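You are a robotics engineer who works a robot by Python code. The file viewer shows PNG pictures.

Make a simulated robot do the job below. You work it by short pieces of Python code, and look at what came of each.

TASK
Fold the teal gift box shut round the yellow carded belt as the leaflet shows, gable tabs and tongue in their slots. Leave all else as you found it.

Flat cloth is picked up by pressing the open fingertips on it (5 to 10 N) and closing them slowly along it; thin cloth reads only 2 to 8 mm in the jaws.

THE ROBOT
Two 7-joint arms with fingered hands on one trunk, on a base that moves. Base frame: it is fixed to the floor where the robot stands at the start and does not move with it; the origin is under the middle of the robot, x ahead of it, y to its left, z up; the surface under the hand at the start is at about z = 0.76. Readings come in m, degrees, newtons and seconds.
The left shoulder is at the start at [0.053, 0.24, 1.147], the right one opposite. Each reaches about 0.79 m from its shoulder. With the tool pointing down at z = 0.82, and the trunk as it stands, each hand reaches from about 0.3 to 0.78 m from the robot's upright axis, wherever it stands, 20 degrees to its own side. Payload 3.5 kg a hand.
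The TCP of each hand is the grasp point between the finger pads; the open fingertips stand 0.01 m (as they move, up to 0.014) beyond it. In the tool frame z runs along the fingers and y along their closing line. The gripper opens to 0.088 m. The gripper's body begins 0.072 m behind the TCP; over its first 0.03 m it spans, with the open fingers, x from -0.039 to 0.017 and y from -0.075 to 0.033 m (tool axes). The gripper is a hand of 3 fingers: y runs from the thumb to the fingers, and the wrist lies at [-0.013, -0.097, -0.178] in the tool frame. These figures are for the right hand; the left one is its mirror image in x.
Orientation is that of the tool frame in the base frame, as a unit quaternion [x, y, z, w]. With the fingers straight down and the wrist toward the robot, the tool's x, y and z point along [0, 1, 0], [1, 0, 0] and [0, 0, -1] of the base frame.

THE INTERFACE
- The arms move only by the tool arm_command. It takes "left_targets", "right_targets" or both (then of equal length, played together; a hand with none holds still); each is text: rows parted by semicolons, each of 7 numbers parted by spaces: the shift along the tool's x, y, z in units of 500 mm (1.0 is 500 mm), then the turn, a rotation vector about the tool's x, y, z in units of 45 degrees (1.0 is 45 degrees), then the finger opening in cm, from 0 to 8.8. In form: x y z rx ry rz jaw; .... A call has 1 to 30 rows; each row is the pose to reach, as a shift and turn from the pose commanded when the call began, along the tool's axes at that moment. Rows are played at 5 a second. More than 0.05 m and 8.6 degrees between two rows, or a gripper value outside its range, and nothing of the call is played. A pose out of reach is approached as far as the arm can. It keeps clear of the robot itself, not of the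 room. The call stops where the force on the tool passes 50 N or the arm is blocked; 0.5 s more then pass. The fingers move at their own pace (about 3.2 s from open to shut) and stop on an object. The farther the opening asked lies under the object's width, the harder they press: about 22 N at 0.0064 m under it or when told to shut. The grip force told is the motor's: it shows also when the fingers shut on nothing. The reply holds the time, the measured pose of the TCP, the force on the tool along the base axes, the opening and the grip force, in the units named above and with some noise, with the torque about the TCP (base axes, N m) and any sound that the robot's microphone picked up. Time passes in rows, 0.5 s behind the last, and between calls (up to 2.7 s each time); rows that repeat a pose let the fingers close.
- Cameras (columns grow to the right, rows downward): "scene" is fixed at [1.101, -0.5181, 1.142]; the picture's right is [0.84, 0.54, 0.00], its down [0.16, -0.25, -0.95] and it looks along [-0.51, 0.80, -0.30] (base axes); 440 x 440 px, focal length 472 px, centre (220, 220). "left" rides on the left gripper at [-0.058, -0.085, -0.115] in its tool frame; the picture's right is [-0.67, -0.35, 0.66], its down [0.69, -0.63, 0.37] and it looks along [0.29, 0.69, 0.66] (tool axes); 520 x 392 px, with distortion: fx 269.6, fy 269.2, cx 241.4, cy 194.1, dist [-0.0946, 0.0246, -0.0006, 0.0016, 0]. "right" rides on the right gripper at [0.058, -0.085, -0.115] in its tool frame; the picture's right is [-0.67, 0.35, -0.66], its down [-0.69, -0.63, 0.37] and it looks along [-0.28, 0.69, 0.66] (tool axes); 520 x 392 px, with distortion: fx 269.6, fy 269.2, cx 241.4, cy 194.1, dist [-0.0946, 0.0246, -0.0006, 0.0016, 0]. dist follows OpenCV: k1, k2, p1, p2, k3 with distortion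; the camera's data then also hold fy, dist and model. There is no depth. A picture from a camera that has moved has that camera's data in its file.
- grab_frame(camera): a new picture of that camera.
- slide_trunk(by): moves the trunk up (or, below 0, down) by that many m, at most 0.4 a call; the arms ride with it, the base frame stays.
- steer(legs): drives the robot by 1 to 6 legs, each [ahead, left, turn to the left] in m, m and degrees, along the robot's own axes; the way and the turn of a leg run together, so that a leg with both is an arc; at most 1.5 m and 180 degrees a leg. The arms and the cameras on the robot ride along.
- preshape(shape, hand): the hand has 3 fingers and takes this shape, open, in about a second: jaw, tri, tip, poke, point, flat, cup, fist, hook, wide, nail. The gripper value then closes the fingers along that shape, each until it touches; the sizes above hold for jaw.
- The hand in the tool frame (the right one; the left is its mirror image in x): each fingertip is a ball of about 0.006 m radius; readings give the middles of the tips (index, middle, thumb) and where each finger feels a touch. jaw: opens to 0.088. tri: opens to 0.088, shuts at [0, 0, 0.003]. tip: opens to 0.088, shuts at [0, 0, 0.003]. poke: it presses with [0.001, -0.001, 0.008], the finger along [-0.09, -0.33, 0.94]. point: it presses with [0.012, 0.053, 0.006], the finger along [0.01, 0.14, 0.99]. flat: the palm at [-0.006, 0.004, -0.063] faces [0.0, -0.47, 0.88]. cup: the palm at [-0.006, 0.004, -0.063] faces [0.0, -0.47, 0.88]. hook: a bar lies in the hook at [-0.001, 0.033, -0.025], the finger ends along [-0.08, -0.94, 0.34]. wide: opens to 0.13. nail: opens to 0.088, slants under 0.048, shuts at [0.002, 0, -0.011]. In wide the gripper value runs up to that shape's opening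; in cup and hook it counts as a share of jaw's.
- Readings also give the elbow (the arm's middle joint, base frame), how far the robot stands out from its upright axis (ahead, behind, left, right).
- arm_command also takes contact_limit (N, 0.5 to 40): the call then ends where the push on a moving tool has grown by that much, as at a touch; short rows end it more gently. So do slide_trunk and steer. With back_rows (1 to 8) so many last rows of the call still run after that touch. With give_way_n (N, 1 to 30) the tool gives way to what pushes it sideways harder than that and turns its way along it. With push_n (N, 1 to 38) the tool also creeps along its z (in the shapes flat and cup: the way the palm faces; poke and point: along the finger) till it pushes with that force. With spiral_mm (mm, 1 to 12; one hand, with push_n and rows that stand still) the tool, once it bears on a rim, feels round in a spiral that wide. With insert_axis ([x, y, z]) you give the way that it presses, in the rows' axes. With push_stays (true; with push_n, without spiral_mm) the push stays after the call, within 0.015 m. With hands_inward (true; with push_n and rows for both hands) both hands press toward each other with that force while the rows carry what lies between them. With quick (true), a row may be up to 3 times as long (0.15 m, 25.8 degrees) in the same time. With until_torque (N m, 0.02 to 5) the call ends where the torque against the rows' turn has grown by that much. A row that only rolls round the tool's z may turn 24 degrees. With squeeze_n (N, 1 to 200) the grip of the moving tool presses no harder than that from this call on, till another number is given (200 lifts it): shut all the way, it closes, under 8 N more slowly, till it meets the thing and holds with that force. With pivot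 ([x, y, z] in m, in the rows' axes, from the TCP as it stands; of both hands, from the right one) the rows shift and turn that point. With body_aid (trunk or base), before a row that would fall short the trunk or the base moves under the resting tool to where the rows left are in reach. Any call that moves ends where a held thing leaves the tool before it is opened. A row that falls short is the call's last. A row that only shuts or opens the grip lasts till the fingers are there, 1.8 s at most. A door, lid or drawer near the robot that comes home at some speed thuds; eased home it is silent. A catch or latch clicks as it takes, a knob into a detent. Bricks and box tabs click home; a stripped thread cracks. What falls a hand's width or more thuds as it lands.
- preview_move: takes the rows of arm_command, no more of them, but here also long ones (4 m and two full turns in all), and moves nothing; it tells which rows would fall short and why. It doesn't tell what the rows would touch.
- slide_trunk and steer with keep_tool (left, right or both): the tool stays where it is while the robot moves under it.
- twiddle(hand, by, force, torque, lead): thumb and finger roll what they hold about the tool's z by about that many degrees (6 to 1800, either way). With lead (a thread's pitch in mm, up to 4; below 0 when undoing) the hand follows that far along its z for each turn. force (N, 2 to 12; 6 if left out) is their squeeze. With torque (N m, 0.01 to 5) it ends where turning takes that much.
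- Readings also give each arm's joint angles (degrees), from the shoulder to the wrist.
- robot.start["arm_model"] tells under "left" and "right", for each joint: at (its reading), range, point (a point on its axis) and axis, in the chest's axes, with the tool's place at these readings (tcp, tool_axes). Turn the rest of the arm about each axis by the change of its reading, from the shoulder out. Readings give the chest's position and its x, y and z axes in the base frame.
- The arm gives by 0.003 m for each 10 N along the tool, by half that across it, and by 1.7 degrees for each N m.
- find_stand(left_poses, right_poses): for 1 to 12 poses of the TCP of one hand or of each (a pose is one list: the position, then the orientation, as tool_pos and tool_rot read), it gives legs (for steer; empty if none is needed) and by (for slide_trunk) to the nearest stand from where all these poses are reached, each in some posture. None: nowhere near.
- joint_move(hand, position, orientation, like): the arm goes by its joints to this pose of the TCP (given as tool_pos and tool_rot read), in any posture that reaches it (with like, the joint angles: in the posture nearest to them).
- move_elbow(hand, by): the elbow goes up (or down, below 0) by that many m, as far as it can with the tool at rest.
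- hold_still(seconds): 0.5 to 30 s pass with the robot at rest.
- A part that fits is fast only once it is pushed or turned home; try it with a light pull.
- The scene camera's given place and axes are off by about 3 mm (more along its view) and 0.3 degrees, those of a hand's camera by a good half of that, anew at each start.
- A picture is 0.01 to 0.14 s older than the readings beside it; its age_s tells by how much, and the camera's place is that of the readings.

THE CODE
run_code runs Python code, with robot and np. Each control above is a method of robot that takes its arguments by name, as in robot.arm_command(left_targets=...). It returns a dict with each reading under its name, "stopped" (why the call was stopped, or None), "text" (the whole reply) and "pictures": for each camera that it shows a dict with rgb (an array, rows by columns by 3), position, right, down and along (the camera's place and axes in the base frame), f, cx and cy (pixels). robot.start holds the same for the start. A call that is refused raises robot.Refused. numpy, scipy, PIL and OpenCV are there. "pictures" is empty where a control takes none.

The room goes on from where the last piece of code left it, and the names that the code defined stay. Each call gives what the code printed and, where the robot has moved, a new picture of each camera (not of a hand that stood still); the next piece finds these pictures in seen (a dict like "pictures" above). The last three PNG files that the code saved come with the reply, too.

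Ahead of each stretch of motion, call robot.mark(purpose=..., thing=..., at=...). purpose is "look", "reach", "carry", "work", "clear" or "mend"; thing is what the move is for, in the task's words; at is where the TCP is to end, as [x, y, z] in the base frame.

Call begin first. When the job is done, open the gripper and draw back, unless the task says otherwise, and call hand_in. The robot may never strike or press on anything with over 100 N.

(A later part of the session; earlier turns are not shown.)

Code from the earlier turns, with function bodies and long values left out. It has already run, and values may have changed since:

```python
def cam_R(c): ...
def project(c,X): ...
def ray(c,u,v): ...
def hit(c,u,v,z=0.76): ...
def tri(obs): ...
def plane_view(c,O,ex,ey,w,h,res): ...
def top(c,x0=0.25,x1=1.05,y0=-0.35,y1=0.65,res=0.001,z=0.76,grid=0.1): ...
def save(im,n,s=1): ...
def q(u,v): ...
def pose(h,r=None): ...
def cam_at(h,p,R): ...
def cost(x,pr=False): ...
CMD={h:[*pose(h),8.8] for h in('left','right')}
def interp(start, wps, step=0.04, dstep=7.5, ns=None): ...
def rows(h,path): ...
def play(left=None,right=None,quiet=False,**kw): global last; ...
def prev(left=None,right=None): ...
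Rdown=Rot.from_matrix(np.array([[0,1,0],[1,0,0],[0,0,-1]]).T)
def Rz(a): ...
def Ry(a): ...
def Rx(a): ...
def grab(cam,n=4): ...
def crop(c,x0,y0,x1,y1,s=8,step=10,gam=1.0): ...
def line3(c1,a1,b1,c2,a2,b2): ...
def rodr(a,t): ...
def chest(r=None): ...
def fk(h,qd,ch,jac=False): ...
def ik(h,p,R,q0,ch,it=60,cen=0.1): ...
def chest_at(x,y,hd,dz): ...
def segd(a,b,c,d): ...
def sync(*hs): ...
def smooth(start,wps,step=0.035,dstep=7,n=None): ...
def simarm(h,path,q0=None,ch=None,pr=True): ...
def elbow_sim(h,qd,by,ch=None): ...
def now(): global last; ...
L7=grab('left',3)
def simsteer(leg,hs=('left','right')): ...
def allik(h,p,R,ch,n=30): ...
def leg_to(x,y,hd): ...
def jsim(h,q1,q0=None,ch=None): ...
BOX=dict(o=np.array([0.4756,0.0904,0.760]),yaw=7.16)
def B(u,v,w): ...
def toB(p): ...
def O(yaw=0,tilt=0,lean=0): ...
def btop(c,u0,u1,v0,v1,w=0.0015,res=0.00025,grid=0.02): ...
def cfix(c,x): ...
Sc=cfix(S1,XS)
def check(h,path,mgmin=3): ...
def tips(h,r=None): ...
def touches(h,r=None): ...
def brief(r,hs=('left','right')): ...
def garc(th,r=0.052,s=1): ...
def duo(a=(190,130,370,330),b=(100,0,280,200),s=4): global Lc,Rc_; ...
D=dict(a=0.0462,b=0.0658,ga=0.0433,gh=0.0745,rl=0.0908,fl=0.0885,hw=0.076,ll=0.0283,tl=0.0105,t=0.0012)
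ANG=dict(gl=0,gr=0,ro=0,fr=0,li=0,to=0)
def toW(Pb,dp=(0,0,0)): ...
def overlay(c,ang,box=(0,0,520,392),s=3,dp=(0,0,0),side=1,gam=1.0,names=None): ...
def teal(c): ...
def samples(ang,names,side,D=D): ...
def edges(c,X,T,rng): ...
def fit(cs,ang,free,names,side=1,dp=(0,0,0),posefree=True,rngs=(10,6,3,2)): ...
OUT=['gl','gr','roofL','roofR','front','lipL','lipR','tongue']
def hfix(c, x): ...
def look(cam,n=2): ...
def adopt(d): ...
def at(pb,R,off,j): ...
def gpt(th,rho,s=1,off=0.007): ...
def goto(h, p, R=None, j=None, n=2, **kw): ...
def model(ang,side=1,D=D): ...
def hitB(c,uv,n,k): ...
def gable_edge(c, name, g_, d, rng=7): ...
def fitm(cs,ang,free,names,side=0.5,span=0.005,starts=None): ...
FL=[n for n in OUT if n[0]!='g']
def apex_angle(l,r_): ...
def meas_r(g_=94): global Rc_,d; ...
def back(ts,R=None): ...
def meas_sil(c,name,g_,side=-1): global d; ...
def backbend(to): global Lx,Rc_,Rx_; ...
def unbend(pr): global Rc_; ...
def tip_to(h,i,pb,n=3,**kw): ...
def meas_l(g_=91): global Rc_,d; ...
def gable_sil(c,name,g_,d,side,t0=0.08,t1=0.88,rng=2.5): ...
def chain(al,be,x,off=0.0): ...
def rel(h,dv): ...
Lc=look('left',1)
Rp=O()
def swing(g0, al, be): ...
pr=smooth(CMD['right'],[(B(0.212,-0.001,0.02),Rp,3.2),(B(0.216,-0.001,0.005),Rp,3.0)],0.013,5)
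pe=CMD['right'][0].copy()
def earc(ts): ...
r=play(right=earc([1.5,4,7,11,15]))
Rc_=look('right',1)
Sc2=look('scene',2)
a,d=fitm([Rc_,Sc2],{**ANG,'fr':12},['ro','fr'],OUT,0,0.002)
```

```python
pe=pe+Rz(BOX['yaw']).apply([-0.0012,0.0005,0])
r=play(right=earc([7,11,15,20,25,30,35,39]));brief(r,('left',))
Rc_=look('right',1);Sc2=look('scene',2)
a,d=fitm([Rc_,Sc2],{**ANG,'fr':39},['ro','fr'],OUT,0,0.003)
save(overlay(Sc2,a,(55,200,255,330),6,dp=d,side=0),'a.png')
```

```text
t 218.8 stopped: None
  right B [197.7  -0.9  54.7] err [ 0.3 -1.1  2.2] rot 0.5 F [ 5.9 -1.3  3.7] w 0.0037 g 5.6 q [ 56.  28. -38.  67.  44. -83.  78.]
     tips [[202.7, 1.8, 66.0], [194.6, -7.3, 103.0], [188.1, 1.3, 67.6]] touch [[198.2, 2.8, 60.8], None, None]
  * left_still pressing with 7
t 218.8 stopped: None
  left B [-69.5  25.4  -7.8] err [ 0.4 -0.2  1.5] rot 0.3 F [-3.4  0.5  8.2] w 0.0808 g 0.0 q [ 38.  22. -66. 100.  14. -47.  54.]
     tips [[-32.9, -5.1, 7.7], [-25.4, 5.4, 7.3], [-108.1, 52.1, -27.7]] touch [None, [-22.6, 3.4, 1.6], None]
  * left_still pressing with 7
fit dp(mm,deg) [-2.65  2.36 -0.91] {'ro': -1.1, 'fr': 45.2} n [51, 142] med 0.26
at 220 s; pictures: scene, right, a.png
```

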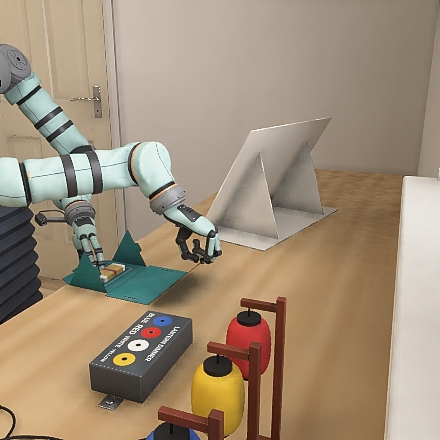

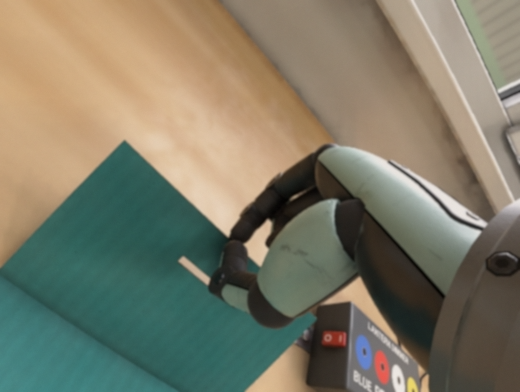

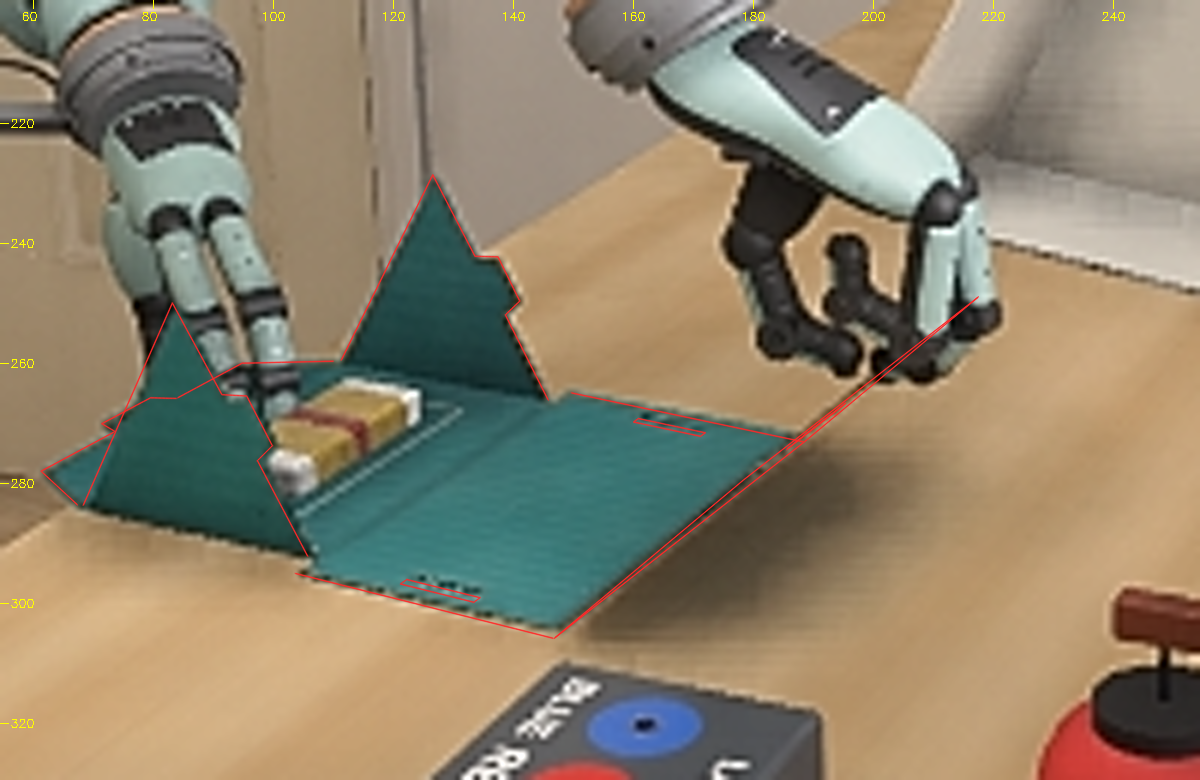

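```python
adopt((-0.0012,0.0012,-0.3))
sync('right');cp=np.array(touches('right')[0])/1000;offC=pose('right')[1].inv().apply(B(*cp)-pose('right')[0])
rad=np.hypot(cp[0]-D['a'],cp[2]-0.0012);ph0=np.degrees(np.arctan2(cp[2]-0.0012,cp[0]-D['a']));print(cp,rad,ph0,offC)
def rarc(als):
    return [at((D['a']+(rad+0.0015*min(1,al/12))*np.cos(np.radians(ph0+al)),cp[1],0.0012+(rad+0.0015*min(1,al/12))*np.sin(np.radians(ph0+al))),O(0,al*0.35),offC,0) for al in als]
pr=rarc([2,5,9,14,20,26,32,38])
if check('right',pr): r=play(right=pr);brief(r,('left',))
Rc_=look('right',1);Sc2=look('scene',2)
a,d=fitm([Rc_,Sc2],{**ANG,'ro':36,'fr':47},['ro','fr'],OUT,0,0.002)
save(overlay(Sc2,a,(55,180,255,330),6,dp=d,side=0),'a.png')
```

```text
[0.1994 0.0027 0.0608] 0.16438491414968712 21.25772432774681 [ 0.0037  0.0006 -0.0061]
  sim right: err 0.0000 margin 44 leaf 0.274 q [  48.   32.  -35.  100.   39. -105.   94.] elbow [ 0.373 -0.184  0.968] min wrist z 0.997
t 224.4 stopped: None
  right B [130.8  -0.6 137.5] err [-1.   0.4 -0.2] rot 0.6 F [-0.5 -0.   0.8] w 0.0 g 3.2 q [  48.   32.  -35.  101.   40. -106.   94.]
     tips [[129.1, 3.6, 148.0], [118.4, -7.8, 180.3], [120.7, 1.4, 146.5]] touch [None, None, None]
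  * left_still pressing with 7
t 224.4 stopped: None
  left B [-68.3  23.7  -8. ] err [ 0.6 -0.3  1.3] rot 0.3 F [-1.6  0.1  7.8] w 0.0808 g 0.1 q [ 38.  22. -66. 100.  14. -47.  54.]
     tips [[-31.5, -6.6, 7.5], [-24.0, 3.9, 7.1], [-106.9, 50.2, -27.9]] touch [None, [-20.7, 1.6, 2.1], None]
  * left_still pressing with 7
fit dp(mm,deg) [-1.11  1.38 -0.57] {'ro': -0.3, 'fr': 139.9} n [21, 124] med 0.27
at 225 s; pictures: scene, right, a.png
```

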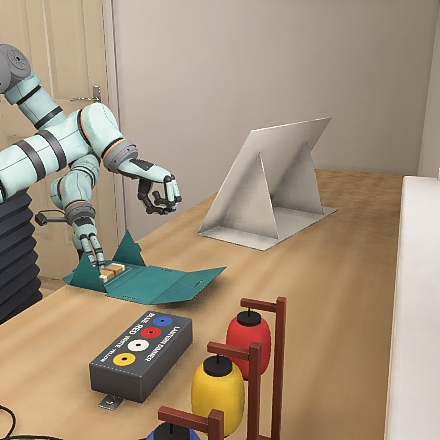

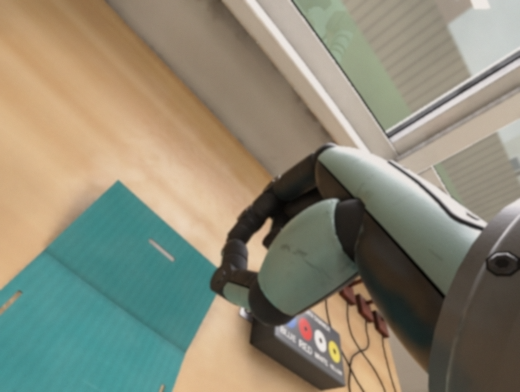

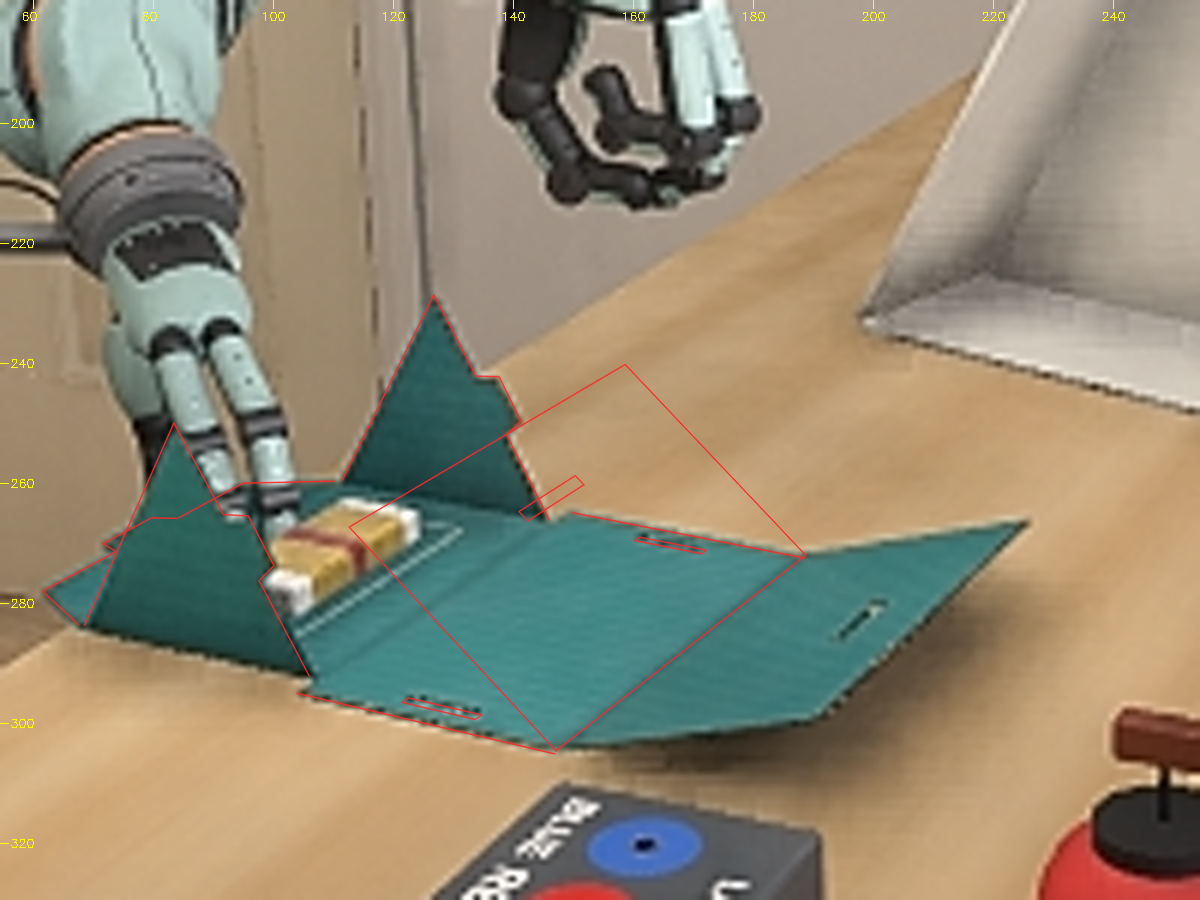

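```python
a,d=fitm([Rc_,Sc2],{**ANG,'ro':0,'fr':20},['ro','fr'],OUT,0,0.002);adopt(d);ANG['fr']=a['fr']
robot.mark(purpose='mend',thing='roof panel of the teal gift box',at=list(B(0.2,-0.05,0.0)))
last=robot.preshape(shape='hook',hand='right');CMD['right'][2]=8.8;brief(last);print(last['right_fingertips'])
Rc_=look('right',1);Sc2=look('scene',3);Lc=look('left',1)
save(crop(Sc2,90,130,210,230,9),'a.png');save(crop(Rc_,100,60,420,392,3,20),'b.png')
print(toB(hit(Sc,142.5,402)),toB(hit(Sc,192.5,343)),toB(hit(Sc,91,389)),toB(hit(L7,451,93)),toB(hit(L7,381,67)),tri([(L7,452,59),(Sc,149,309.5)]))
```

```text
fit dp(mm,deg) [-1.58  1.24 -0.3 ] {'ro': -0.3, 'fr': 18.4} n [87, 169] med 0.26
t 227.6 stopped: None
  left B [-66.7  22.1  -7.9] err [ 0.7 -0.3  1.4] rot 0.3 F [-0.5 -1.2  7.6] w 0.0808 g 0.0 q [ 38.  22. -66. 100.  14. -47.  54.]
     tips [[-29.8, -8.0, 7.6], [-22.4, 2.6, 7.2], [-105.5, 48.4, -27.8]] touch [None, [-18.8, 0.5, 2.4], None]
  right B [132.5  -1.3 137.5] err [-1.   0.3 -0.2] rot 0.6 F [-1.1  0.4  0.1] w 0.0402 g 0.1 q [  48.   32.  -35.  101.   40. -106.   94.]
     tips [[157.5, 6.3, 157.3], [162.8, -10.1, 152.0], [163.3, 40.1, 181.8]] touch [None, None, None]
  * left_still pressing with 7
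[[0.0074, 0.0288, -0.0138], [-0.0091, 0.0327, -0.0075], [0.0411, 0.0402, -0.0363]]
[ 0.2674 -0.2912  0.    ] [ 0.2628 -0.1499  0.    ] [ 0.1944 -0.2969  0.    ] [ 0.1879 -0.151   0.    ] [ 0.2618 -0.1491  0.    ] (array([ 0.6637, -0.0292,  0.7975]), [array([-6.3,  0.8]), array([-2.3,  0.6])])
at 229 s; pictures: scene, right, a.png, b.png
```

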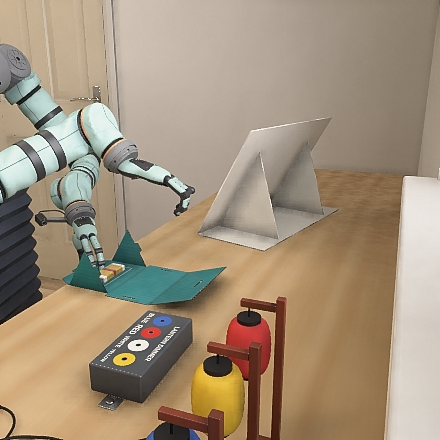

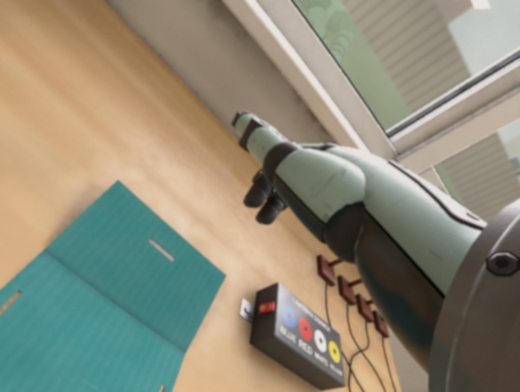

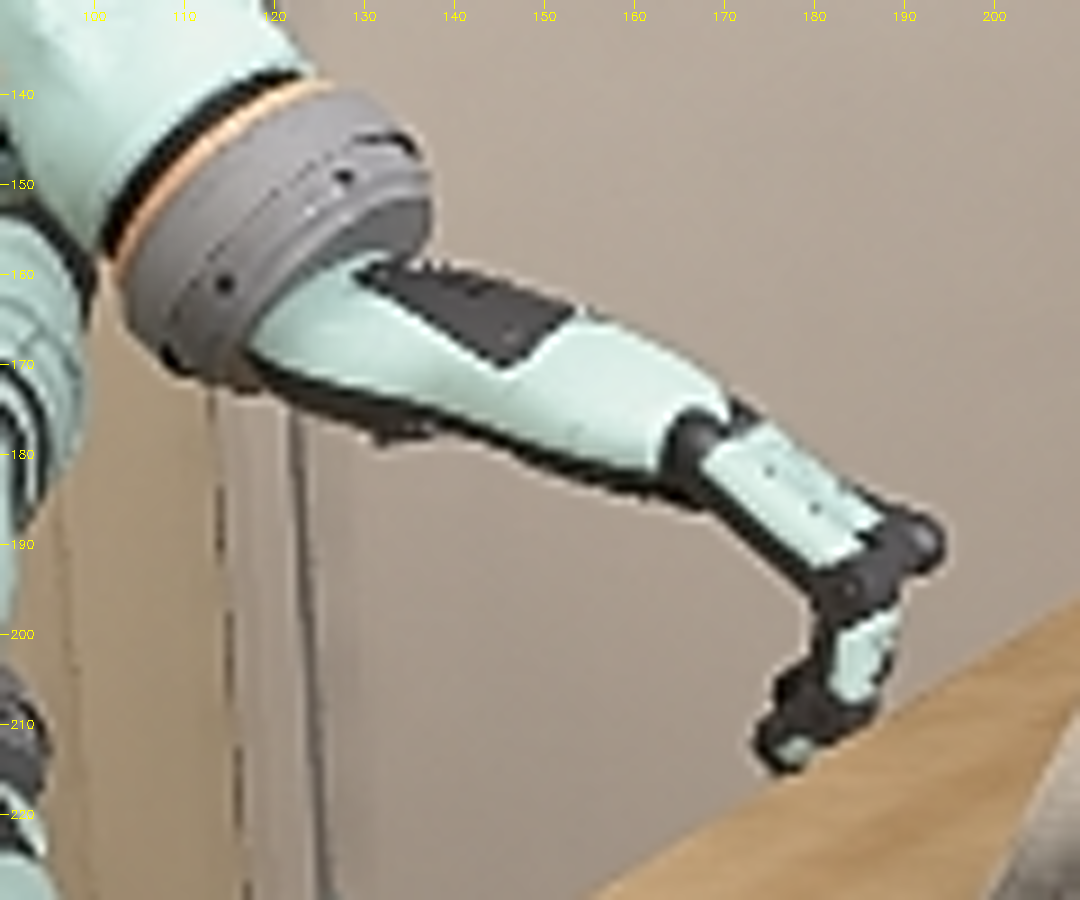

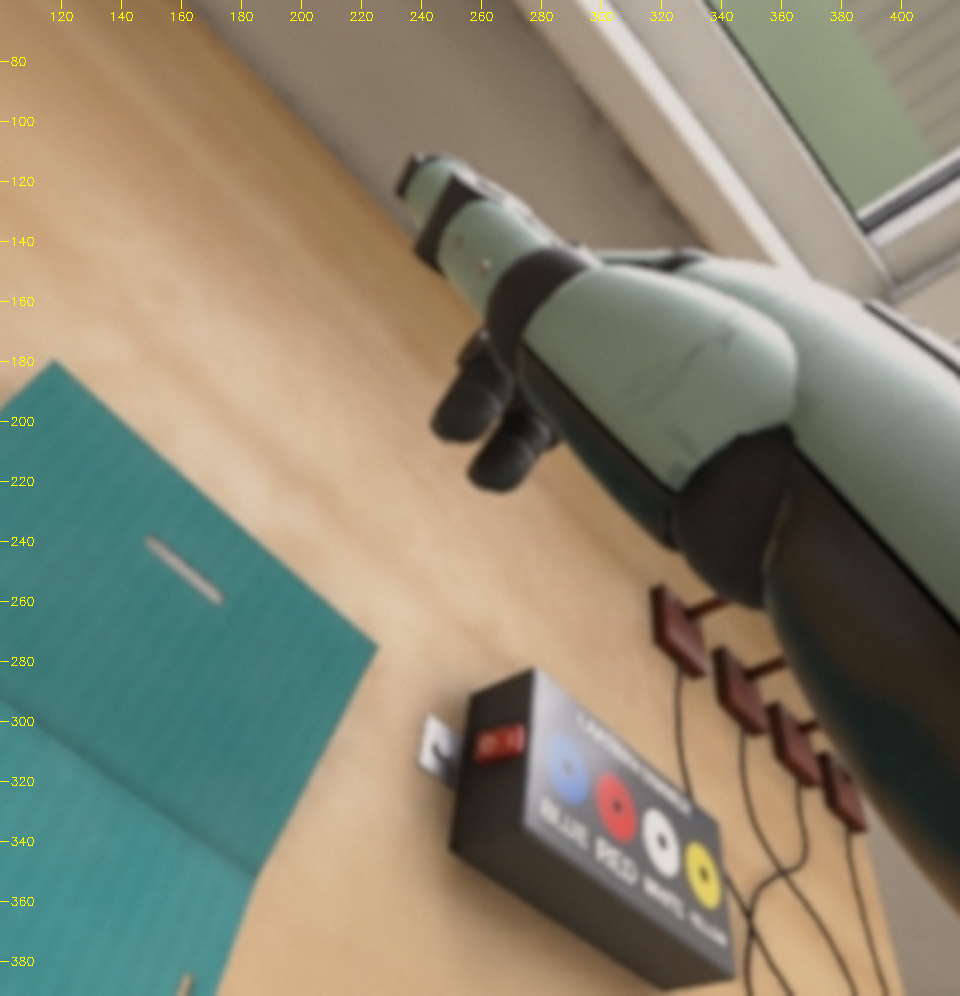

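```python
def hitT(c,uv,h,x):
    p,R=pose(h);o=R.inv().apply(c['position']-p);dd=R.inv().apply(ray(c,*uv));return o+dd*(x-o[0])/dd[0]
for n,uv in dict(mcp=(167,179),pip=(183.5,195),dip=(182,207),tip=(177,211.5),heel=(122,163),ring=(118,156)).items(): print(n,hitT(Sc2,uv,'right',-0.011))
def caps(segs):
    out=[]
    for nm,a,b,ra,rb in segs:
        n=max(2,int(np.linalg.norm(np.subtract(a,b))/0.004)+1)
        for t in np.linspace(0,1,n): out.append((nm,np.array(a)*(1-t)+np.array(b)*t,ra*(1-t)+rb*t))
    return np.array([o[0] for o in out]),np.array([o[1] for o in out]),np.array([o[2] for o in out])
BODY=[('palm',(-0.012,-0.045,-0.12),(-0.012,0.018,-0.07),0.022,0.012),('palm',(-0.005,-0.045,-0.12),(0.007,0.018,-0.074),0.022,0.012),('ring',(-0.013,-0.075,-0.156),(-0.013,-0.1,-0.181),0.041,0.043),('cam',(0.062,-0.095,-0.125),(0.063,-0.099,-0.128),0.024,0.024)]
HOOK=caps(BODY+[('mid',(-0.012,0.02,-0.066),(-0.01,0.05,-0.03),0.01,0.008),('mid',(-0.01,0.05,-0.03),(-0.009,0.042,-0.012),0.008,0.007),('tip',(-0.009,0.042,-0.012),(-0.0091,0.0327,-0.0075),0.0065,0.0062),
 ('idx',(0.008,0.02,-0.07),(0.009,0.048,-0.036),0.01,0.008),('idx',(0.009,0.048,-0.036),(0.008,0.039,-0.018),0.008,0.007),('tip',(0.008,0.039,-0.018),(0.0074,0.0288,-0.0138),0.0065,0.0062),
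 ('thumb',(0.003,-0.028,-0.092),(0.025,0.003,-0.062),0.016,0.011),('thumb',(0.025,0.003,-0.062),(0.041,0.04,-0.036),0.01,0.007)])
def handpts(H,p,R,left=False):
    Pt=H[1]*([-1,1,1] if left else 1);return toB(p+R.apply(Pt))
def d_panel(Q,o,th,L_,hw):
    t=np.radians(th);e=np.array([np.cos(t),np.sin(t)]);x=(Q[:,[0,2]]-o)@e;n=(Q[:,[0,2]]-o)@np.array([-e[1],e[0]])+0.0006
    return np.sqrt((x-np.clip(x,0,L_))**2+np.maximum(0,np.abs(Q[:,1])-hw)**2+n**2)-0.0006
def clear(H,p,R,al,be,left=False):
    Q=handpts(H,p,R,left);o={}
    o['panel']=np.minimum(d_panel(Q,np.array([D['a'],0.0012]),al,D['rl'],0.076),d_panel(Q,chain(al,0,0),al+be,D['fl'],0.076))
    out_=np.maximum(0,np.maximum((np.abs(Q[:,0])-0.0433)*0.866+Q[:,2]*0.5,Q[:,2]-0.076));out_=np.minimum(out_,np.maximum(0,np.hypot(Q[:,0]-0.024,Q[:,2]-0.04)-0.011))
    o['gable']=np.hypot(out_,np.abs(Q[:,1])-0.066)
    o['table']=np.hypot(np.maximum(0,EDGE-0.06*Q[:,1]-Q[:,0]),np.maximum(0,Q[:,2]))
    o['dimmer']=np.linalg.norm(Q-np.clip(Q,[0.187,-0.3,0],[0.268,-0.14,0.045]),axis=1)
    return {k:v-H[2] for k,v in o.items()}
EDGE=toB([0.419-0.19*0.085,0.085,0.76])[0];print('edge',EDGE)
def OO(psi,lean,tilt=0): return Rz(BOX['yaw']+psi)*Ry(-tilt)*Rx(lean)*Rdown
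offH=np.array([-0.001,0.031,-0.0106])
def touchpose(al,be,s,v,R,H=HOOK,off=offH,j=8.8,gap=0.0):
    # s: distance along the card from the floor's back crease
    for k in np.arange(0.03,0,-0.0003):
        c_=chain(al,be,s-D['rl'],k) if s>D['rl'] else chain(al,0,s-D['rl'],k)
        w=at((c_[0],v,c_[1]),R,off,j)
        if clear(H,w[0],R,al,be)['panel'][H[0]=='tip'].min()<gap: return w
    return w
def report(H,w,al,be,left=False,skip=('tip',)):
    c=clear(H,w[0],w[1],al,be,left);m=~np.isin(H[0],skip);s=''
    for k,v in c.items():
        vv=np.where(m,v,9) if k=='panel' else v;s+=f' {k} {vv.min()*1000:.0f}({H[0][vv.argmin()]})'
    print(f'al {al:.0f} be {be:.0f}',(toB(w[0])*1000).round(),s)
KEY=[(0,18.4,0.166,-0.056,0,10,0),(6,24,0.166,-0.056,0,14,0),(20,27,0.166,-0.056,0,28,0),(38,29,0.164,-0.056,0,50,0),(44,29,0.15,-0.056,5,62,0),(48,28,0.12,-0.056,15,68,0),(52,26,0.095,-0.056,22,68,0),(58,25,0.072,-0.052,30,68,0),(75,25,0.068,-0.035,42,62,0),(92,25,0.066,-0.016,50,55,0),(104,25,0.065,-0.01,52,50,0)]
KW=[]
for al,be,s,v,psi,ln,tl in KEY:
    w=touchpose(al,be,s,v,OO(psi,ln,tl));KW.append(w);report(HOOK,w,al,be)
o=simarm('right',interp(CMD['right'],KW))
```

```text
mcp [-0.011   0.0299 -0.0668]
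pip [-0.011   0.0546 -0.0358]
dip [-0.011   0.0466 -0.0157]
tip [-0.011   0.0349 -0.0089]
heel [-0.011  -0.053  -0.1067]
ring [-0.011  -0.0577 -0.1199]
edge -0.05655296909420859
al 0 be 18 [182. -53.   2.]  panel -5(idx) gable 83(ring) table 1(tip) dimmer 55(palm)
al 6 be 24 [177. -52.  27.]  panel -2(idx) gable 93(ring) table 26(tip) dimmer 61(mid)
al 20 be 27 [162. -50.  69.]  panel 2(mid) gable 109(cam) table 65(tip) dimmer 73(mid)
al 38 be 29 [127. -47. 114.]  panel 7(idx) gable 126(palm) table 105(tip) dimmer 95(mid)
al 44 be 29 [109. -49. 113.]  panel 5(idx) gable 119(thumb) table 103(tip) dimmer 92(mid)
al 48 be 28 [ 92. -54.  91.]  panel -9(thumb) gable 96(tip) table 79(tip) dimmer 76(palm)
al 52 be 26 [ 81. -58.  72.]  panel -6(thumb) gable 79(tip) table 60(tip) dimmer 67(palm)
al 58 be 25 [ 64. -59.  52.]  panel -7(thumb) gable 58(tip) table 40(tip) dimmer 70(palm)
al 75 be 25 [ 46. -48.  60.]  panel -1(thumb) gable 48(tip) table 49(tip) dimmer 85(ring)
al 92 be 25 [ 27. -34.  62.]  panel 8(idx) gable 50(tip) table 53(tip) dimmer 101(ring)
al 104 be 25 [ 13. -29.  60.]  panel 8(idx) gable 47(thumb) table 52(tip) dimmer 118(ring)
[0.6048 0.0997 0.8637] [ 46.  34. -36.  96.  39. -95.  91.] 0.0 el [ 0.371 -0.198  0.969] leaf 0.292
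[0.6186 0.0886 0.8298] [ 45.  36. -37.  89.  40. -85.  87.] 0.0 el [ 0.37  -0.207  0.968] leaf 0.31
[0.6323 0.0775 0.7958] [ 45.  36. -37.  82.  41. -75.  82.] 0.0 el [ 0.369 -0.21   0.968] leaf 0.33
[0.646  0.0664 0.7619] [ 45.  36. -38.  73.  44. -65.  75.] 0.0 el [ 0.37  -0.206  0.969] leaf 0.352
[0.6414 0.0665 0.7871] [ 44.  38. -36.  78.  48. -67.  76.] 0.0 el [ 0.37  -0.222  0.972] leaf 0.348
[0.6337 0.0666 0.8081] [ 41.  41. -33.  83.  52. -64.  76.] 0.0 el [ 0.364 -0.242  0.972] leaf 0.341
[0.6259 0.0666 0.8292] [ 39.  44. -30.  88.  55. -60.  76.] 0.0 el [ 0.358 -0.26   0.973] leaf 0.335
[0.6143 0.066  0.8439] [ 35.  45. -27.  92.  58. -55.  76.] 0.0 el [ 0.347 -0.277  0.969] leaf 0.33
[0.6027 0.0653 0.8587] [ 31.  46. -24.  95.  61. -50.  74.] 0.0 el [ 0.335 -0.292  0.965] leaf 0.326
[0.5911 0.0646 0.8735] [ 28.  47. -22.  98.  64. -44.  73.] 0.0 el [ 0.323 -0.305  0.961] leaf 0.323
[0.5821 0.0625 0.8734] [ 26.  49. -23.  96.  74. -36.  63.] 0.0 el [ 0.317 -0.315  0.963] leaf 0.324
[0.5731 0.0604 0.8733] [ 24.  50. -24.  95.  89. -29.  48.] 0.0 el [ 0.312 -0.323  0.965] leaf 0.325
[0.5655 0.0567 0.8622] [ 24.  48. -22.  90. 109. -34.  28.] 0.0 el [ 0.307 -0.317  0.955] leaf 0.329
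[0.5579 0.0529 0.8512] [ 23.  44. -18.  84. 122. -43.  16.] 0.0 el [ 0.301 -0.304  0.941] leaf 0.333
[0.5474 0.0474 0.8315] [ 24.  41. -17.  77. 130. -55.  10.] 0.0 el [ 0.304 -0.291  0.935] leaf 0.34
[0.5389 0.046  0.8217] [ 25.  40. -17.  73. 133. -61.   7.] 0.0 el [ 0.307 -0.284  0.934] leaf 0.342
[0.5305 0.0445 0.8119] [ 27.  39. -18.  69. 136. -66.   5.] 0.0 el [ 0.31  -0.277  0.933] leaf 0.344
[0.5207 0.0483 0.8158] [ 29.  40. -20.  69. 136. -71.   5.] 0.0 el [ 0.32  -0.274  0.94 ] leaf 0.339
[0.5109 0.052  0.8197] [ 31.  41. -22.  70. 136. -76.   6.] 0.0 el [ 0.331 -0.27   0.948] leaf 0.335
[0.5004 0.058  0.821 ] [ 32.  41. -24.  72. 134. -77.   6.] 0.0 el [ 0.335 -0.269  0.951] leaf 0.329
[0.49   0.0639 0.8222] [ 34.  42. -25.  74. 132. -78.   7.] 0.0 el [ 0.339 -0.267  0.955] leaf 0.323
[0.4756 0.0666 0.8203] [ 32.  43. -27.  81. 126. -75.   8.] 0.0 el [ 0.336 -0.276  0.956] leaf 0.322
at 229 s; pictures: none, as the robot has not moved
```

```python
BODY=[('palm',(-0.012,-0.04,-0.112),(-0.012,0.022,-0.07),0.02,0.012),('palm',(-0.005,-0.04,-0.112),(0.007,0.022,-0.074),0.02,0.012),('ring',(-0.013,-0.075,-0.15),(-0.013,-0.1,-0.181),0.041,0.043),('cam',(0.062,-0.095,-0.125),(0.063,-0.099,-0.128),0.024,0.024)]
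HOOK=caps(BODY+[('mid',(-0.012,0.027,-0.066),(-0.01,0.053,-0.035),0.01,0.008),('mid',(-0.01,0.053,-0.035),(-0.009,0.0445,-0.0145),0.008,0.007),('tip',(-0.009,0.0445,-0.0145),(-0.0091,0.0327,-0.0075),0.0065,0.0062),
 ('idx',(0.008,0.025,-0.07),(0.009,0.05,-0.039),0.01,0.008),('idx',(0.009,0.05,-0.039),(0.008,0.041,-0.02),0.008,0.007),('tip',(0.008,0.041,-0.02),(0.0074,0.0288,-0.0138),0.0065,0.0062),
 ('thumb',(0.003,-0.028,-0.092),(0.025,0.003,-0.062),0.016,0.011),('thumb',(0.025,0.003,-0.062),(0.041,0.04,-0.036),0.01,0.007)])
KEY=[(0,18.4,0.167,-0.056,0,0,-6),(6,24,0.166,-0.056,0,8,-6),(20,27,0.165,-0.056,0,26,-8),(36,29,0.164,-0.056,0,48,-12),(42,29,0.15,-0.056,4,62,-16),(46,28,0.12,-0.056,10,68,-22),(50,26,0.095,-0.056,16,68,-24),(57,25,0.072,-0.052,24,68,-20),(75,25,0.068,-0.035,40,62,-8),(92,25,0.066,-0.016,48,55,0),(104,25,0.064,-0.008,50,52,6)]
KW=[]
for al,be,s,v,psi,ln,tl in KEY:
    w=touchpose(al,be,s,v,OO(psi,ln,tl));KW.append(w);report(HOOK,w,al,be)
R0h=KW[0][1]
pr=smooth(CMD['right'],[at((0.232,-0.054,0.055),R0h,offH,8.8),at((0.238,-0.056,0.017),R0h,offH,8.8)],0.022)
for w in pr[-4:]: report(HOOK,w,0,18.4)
ok=check('right',pr+interp(pr[-1],KW))
if ok:
    robot.mark(purpose='reach',thing='roof panel of the teal gift box',at=list(KW[0][0]))
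    r=play(right=pr)
    r=goto('right',at((0.212,-0.056,0.0125),R0h,offH,8.8)[0],n=5)
save(crop(look('scene',2),150,220,260,320,9),'a.png')
```

```text
al 0 be 18 [181. -55.   7.]  panel -3(idx) gable 105(ring) table 5(tip) dimmer 65(mid)
al 6 be 24 [176. -54.  31.]  panel 0(idx) gable 113(ring) table 27(tip) dimmer 65(mid)
al 20 be 27 [160. -50.  73.]  panel 6(idx) gable 125(cam) table 65(tip) dimmer 73(mid)
al 36 be 29 [129. -47. 116.]  panel 10(idx) gable 136(tip) table 102(tip) dimmer 89(mid)
al 42 be 29 [111. -48. 119.]  panel 9(thumb) gable 118(tip) table 99(mid) dimmer 84(mid)
al 46 be 28 [ 94. -51. 101.]  panel -3(thumb) gable 92(tip) table 75(mid) dimmer 71(mid)
al 50 be 26 [ 82. -54.  83.]  panel -0(thumb) gable 74(tip) table 55(mid) dimmer 66(mid)
al 57 be 25 [ 63. -55.  63.]  panel -3(thumb) gable 54(tip) table 38(mid) dimmer 71(palm)
al 75 be 25 [ 44. -48.  64.]  panel 2(thumb) gable 46(tip) table 49(tip) dimmer 91(palm)
al 92 be 25 [ 26. -33.  62.]  panel 11(thumb) gable 50(tip) table 53(tip) dimmer 106(ring)
al 104 be 25 [ 13. -25.  57.]  panel 11(idx) gable 41(thumb) table 51(tip) dimmer 115(ring)
al 0 be 18 [194. -50.  66.]  panel 46(mid) gable 134(ring) table 66(tip) dimmer 80(tip)
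al 0 be 18 [200. -53.  49.]  panel 32(mid) gable 140(cam) table 47(tip) dimmer 72(tip)
al 0 be 18 [204. -54.  31.]  panel 23(mid) gable 135(cam) table 28(tip) dimmer 69(mid)
al 0 be 18 [206. -55.  10.]  panel 20(thumb) gable 122(cam) table 8(tip) dimmer 66(mid)
  sim right: err 0.0000 margin 41 leaf 0.288 q [ 26.  30.  -9.  80. 119. -86.   8.] elbow [ 0.297 -0.244  0.91 ] min wrist z 0.905
t 231.9 stopped: None
  right B [203.3 -54.6   5.2] err [-2.8  0.4 -4.5] rot 0.5 F [ 0.7 -0.2 -0.1] w 0.04 g 0.1 q [ 54.  30. -35.  59.  49. -76.  66.]
     tips [[232.2, -47.7, 16.0], [235.2, -64.1, 10.4], [248.0, -13.9, 35.4]] touch [None, None, None]
  * left_still pressing with 7
t 233.5 stopped: None
  right B [182.3 -55.4   8.1] err [ 2.2 -0.4  2.9] rot 0.5 F [-0.1  0.  -0.2] w 0.04 g 0.1 q [ 51.  32. -37.  68.  50. -81.  72.]
     tips [[211.1, -48.5, 18.9], [214.2, -64.9, 13.4], [226.9, -14.8, 38.4]] touch [None, None, None]
  * left_still pressing with 7
at 234 s; pictures: scene, right, a.png
```

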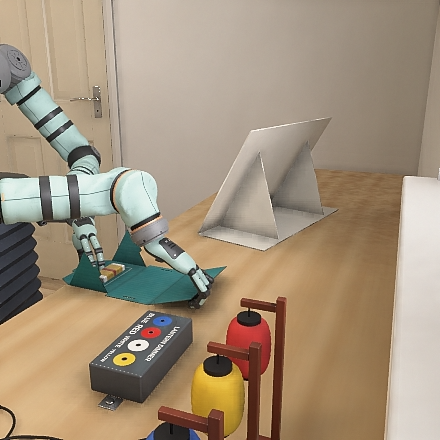

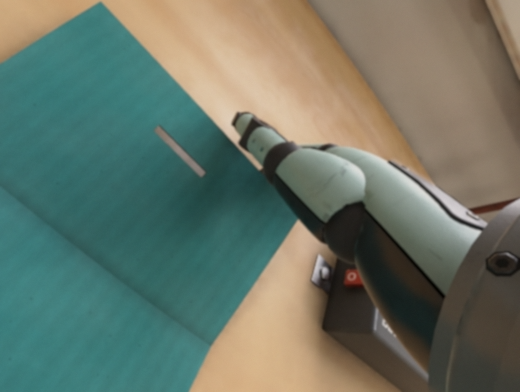

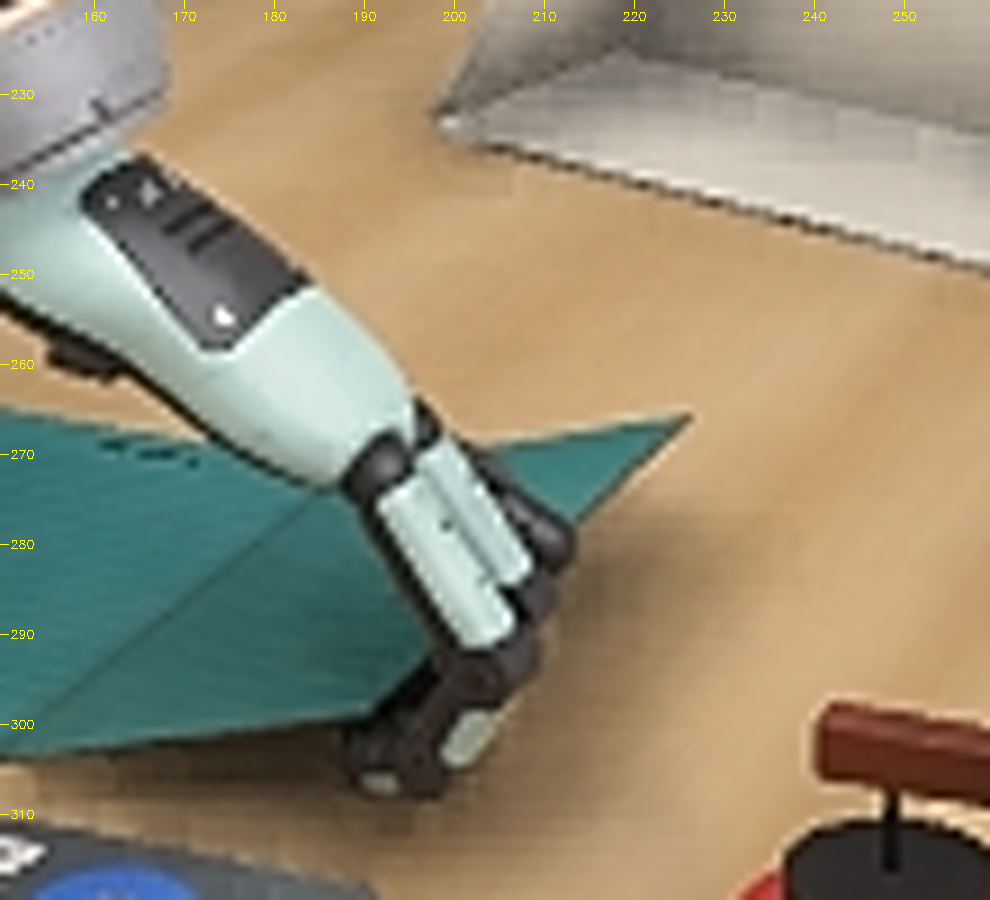

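```python
KEY=[(6,24,0.166,-0.056,0,10,-6),(20,27,0.165,-0.057,0,34,-10),(36,29,0.164,-0.058,4,62,-20),(42,29,0.152,-0.06,10,80,-27),(45,29,0.135,-0.06,13,84,-29),(47,28,0.118,-0.06,16,84,-29),(51,26,0.095,-0.06,20,82,-28),(58,25,0.072,-0.054,27,78,-22),(75,25,0.068,-0.035,41,66,-10),(92,25,0.066,-0.016,48,56,0),(104,25,0.064,-0.008,50,52,6)]
KW=[]
for al,be,s,v,psi,ln,tl in KEY:
    w=touchpose(al,be,s,v,OO(psi,ln,tl));KW.append(w);report(HOOK,w,al,be)
pr=smooth(CMD['right'],KW[:4],0.018,7)
if check('right',pr+interp(pr[-1],KW[4:])):
    robot.mark(purpose='work',thing='roof panel of the teal gift box',at=list(KW[-1][0]))
    r=play(right=pr);brief(r,('left',))
def state(al,be,span=0.002):
    global Rc_,Sc2,Lc,d
    Rc_=look('right',1);Sc2=look('scene',2);Lc=look('left',1)
    a,d=fitm([Rc_,Sc2,Lc],{**ANG,'ro':al,'fr':be},['ro','fr'],OUT,0,span,starts=[{},{'ro':al-7,'fr':be+14}])
    save(overlay(Sc2,a,(40,170,240,320),6,dp=d,side=0),'a.png');return a
a=state(42,29)
```

```text
al 6 be 24 [176. -53.  31.]  panel 1(idx) gable 113(ring) table 27(tip) dimmer 64(mid)
al 20 be 27 [160. -50.  75.]  panel 7(idx) gable 130(cam) table 64(tip) dimmer 68(mid)
al 36 be 29 [129. -50. 123.]  panel 11(idx) gable 134(tip) table 100(mid) dimmer 80(mid)
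al 42 be 29 [112. -54. 130.]  panel 12(idx) gable 117(tip) table 95(mid) dimmer 75(mid)
al 45 be 29 [101. -56. 121.]  panel 12(thumb) gable 101(tip) table 81(mid) dimmer 69(mid)
al 47 be 28 [ 94. -57. 107.]  panel 12(mid) gable 88(tip) table 68(mid) dimmer 64(mid)
al 51 be 26 [ 81. -59.  88.]  panel 12(mid) gable 71(tip) table 51(mid) dimmer 62(palm)
al 58 be 25 [ 62. -58.  67.]  panel 5(thumb) gable 52(tip) table 37(mid) dimmer 68(palm)
al 75 be 25 [ 44. -48.  66.]  panel 5(thumb) gable 46(tip) table 49(tip) dimmer 87(palm)
al 92 be 25 [ 26. -33.  62.]  panel 11(idx) gable 50(tip) table 53(tip) dimmer 104(ring)
al 104 be 25 [ 13. -25.  57.]  panel 11(idx) gable 41(thumb) table 51(tip) dimmer 115(ring)
  sim right: err 0.0000 margin 39 leaf 0.318 q [ 26.  28.  -6.  80. 117. -90.  10.] elbow [ 0.292 -0.236  0.904] min wrist z 0.886
t 237.8 stopped: None
  right B [116.  -54.5 133.3] err [ 4.2 -0.1  2.8] rot 0.6 F [0.4 0.2 0.1] w 0.0401 g 0.0 q [ 26.  38.  -6.  84. 109. -64.  66.]
     tips [[146.4, -61.9, 128.6], [141.4, -60.5, 111.9], [177.6, -71.7, 155.0]] touch [[141.1, -62.5, 130.9], None, None]
  * left_still pressing with 7
t 237.8 stopped: None
  left B [-66.6  21.8  -8. ] err [ 0.8 -0.6  1.3] rot 0.2 F [-0.7  1.1  7.3] w 0.0807 g 0.1 q [ 38.  22. -66. 100.  14. -47.  54.]
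     tips [[-29.5, -8.2, 7.5], [-22.2, 2.4, 7.1], [-105.4, 48.0, -27.9]] touch [None, [-18.0, 0.2, 2.7], None]
  * left_still pressing with 7
fit dp(mm,deg) [-0.14 -1.39  0.21] {'ro': 36.5, 'fr': 38.2} n [121, 114, 106] med 0.5
at 239 s; pictures: scene, right, a.png
```

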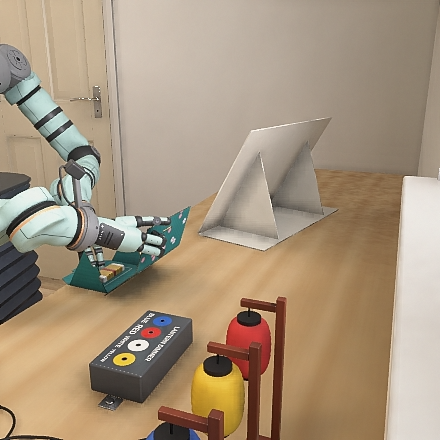

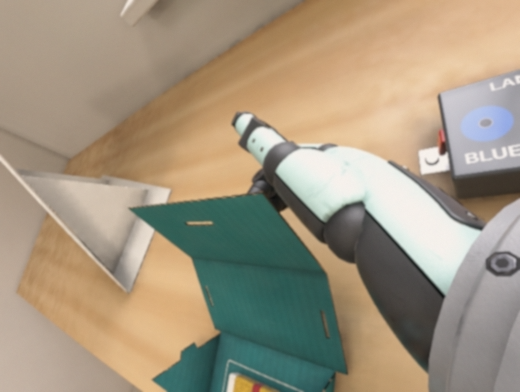

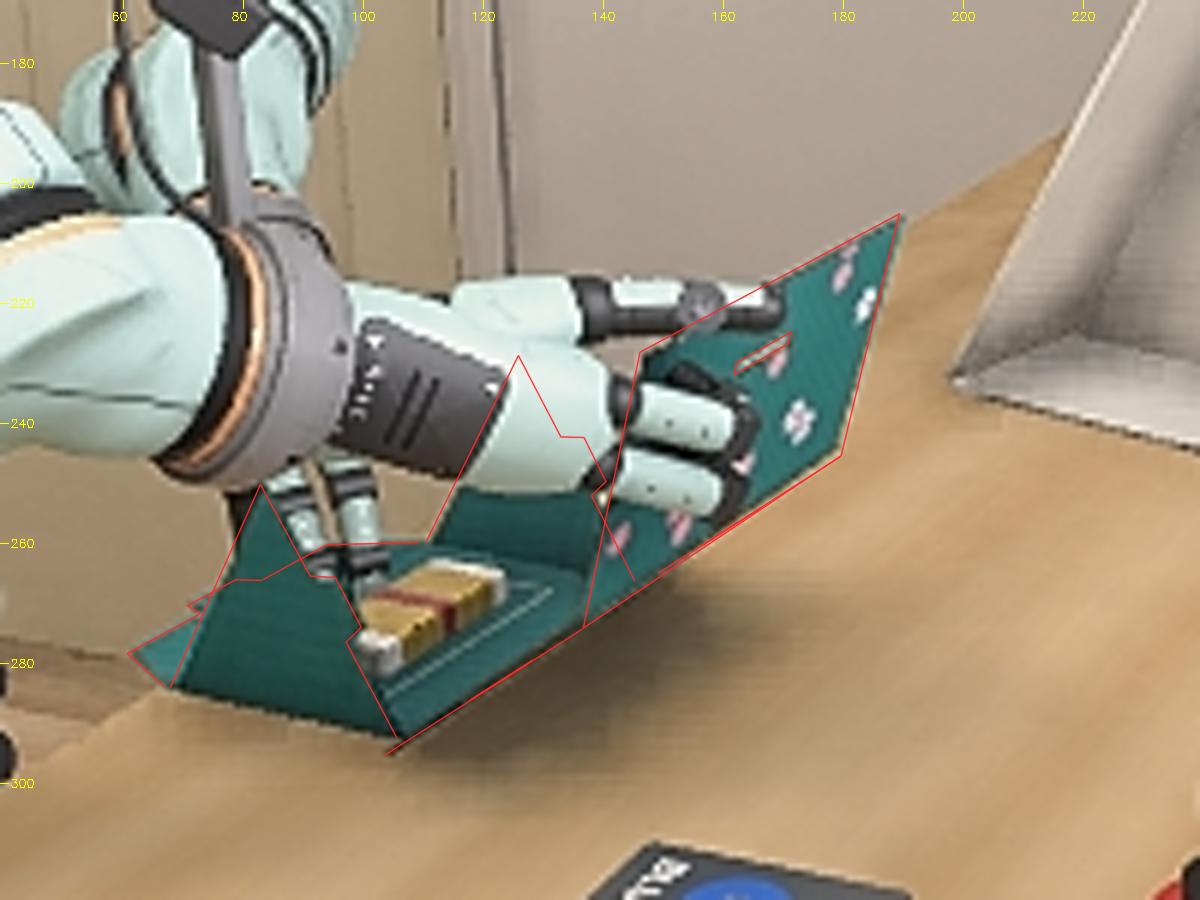

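```python
print(tips('right'))
r=play(right=interp(CMD['right'],[(rel('right',[-0.004,0,-0.014]),CMD['right'][1],8.8)],ns=[1]))
a=state(36,40)
```

```text
[[ 0.1464 -0.0619  0.1286]
 [ 0.1414 -0.0605  0.1119]
 [ 0.1776 -0.0717  0.155 ]]
t 241.9 stopped: None
  right B [111.8 -53.6 119.5] err [4.  0.8 3. ] rot 0.4 F [0.3 0.5 0.2] w 0.0401 g 0.1 q [ 25.  37.  -6.  83. 109. -64.  64.]
     tips [[142.2, -61.0, 114.9], [137.2, -59.5, 98.1], [173.4, -70.7, 141.4]] touch [[138.1, -61.3, 116.1], None, None]
  * left_still pressing with 7
fit dp(mm,deg) [ 0.14 -1.38  0.07] {'ro': 37.3, 'fr': 35.9} n [123, 100, 105] med 0.47
at 243 s; pictures: scene, right, a.png
```

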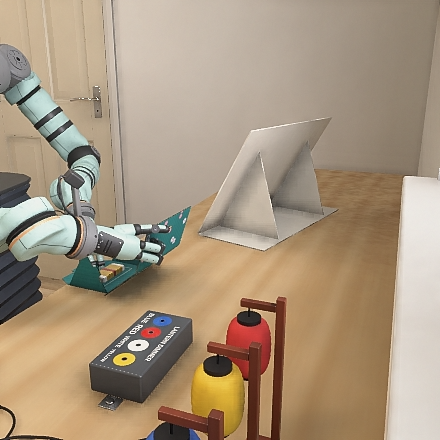

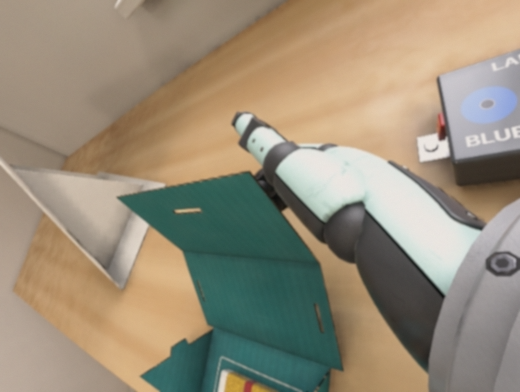

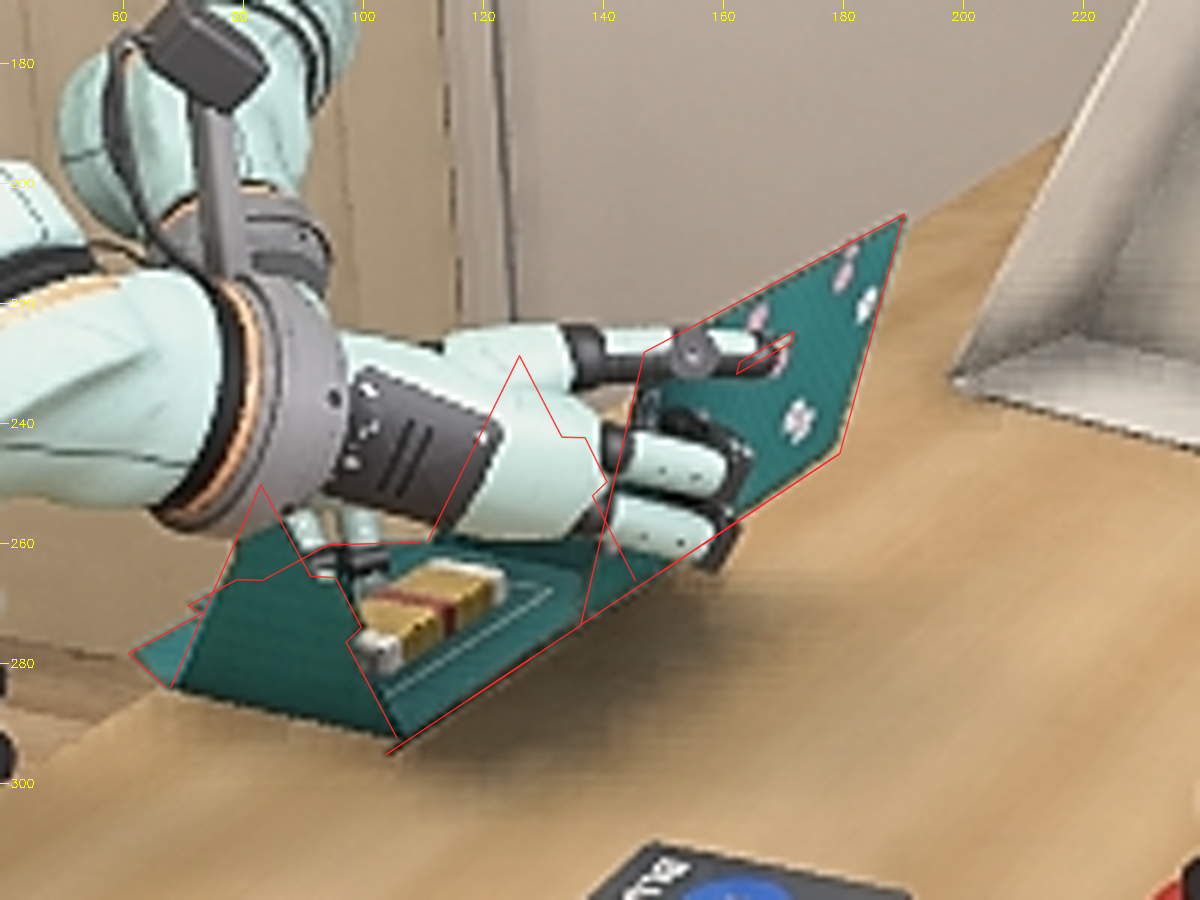

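```python
pr=smooth(CMD['right'],KW[5:],0.013,6)
if check('right',pr) and 'every row' in prev(right=pr)['text']: r=play(right=pr);brief(r,('left',))
a=state(103,24)
save(overlay(Rc_,a,dp=d,side=0,s=3),'b.png')
save(overlay(Lc,a,(60,0,380,280),4,dp=d,side=0,gam=0.7),'c.png')
```

```text
sim right: err 0.0000 margin 39 leaf 0.318 q [ 26.  28.  -5.  80. 117. -90.  10.] elbow [ 0.291 -0.235  0.903] min wrist z 0.887
every row is in reach
right fingertips at the last pose, as now bent (base frame): [[0.497, 0.089, 0.837], [0.504, 0.09, 0.821], [0.499, 0.099, 0.878]]
t 248.7 stopped: None
  right B [ 14.2 -26.8  60.2] err [ 1.1 -1.4  3.7] rot 0.4 F [0.6 0.1 0.6] w 0.0397 g 0.1 q [ 26.  29.  -6.  81. 119. -90.  11.]
     tips [[36.1, -11.3, 76.8], [42.6, -10.3, 62.2], [39.2, -1.5, 117.6]] touch [[29.6, -8.1, 76.2], None, None]
  * left_still pressing with 7
t 248.7 stopped: None
  left B [-66.8  22.   -7.9] err [ 0.6 -0.4  1.4] rot 0.2 F [-0.4 -0.4  7.4] w 0.0809 g 0.0 q [ 38.  22. -66. 100.  14. -47.  54.]
     tips [[-29.9, -8.1, 7.5], [-22.5, 2.5, 7.1], [-105.7, 48.4, -27.7]] touch [None, [-19.3, 0.9, 2.5], None]
  * left_still pressing with 7
fit dp(mm,deg) [ 1.49 -2.47 -0.18] {'ro': 102.5, 'fr': 24.9} n [84, 91, 35] med 0.49
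at 250 s; pictures: scene, right, a.png, b.png, c.png
```

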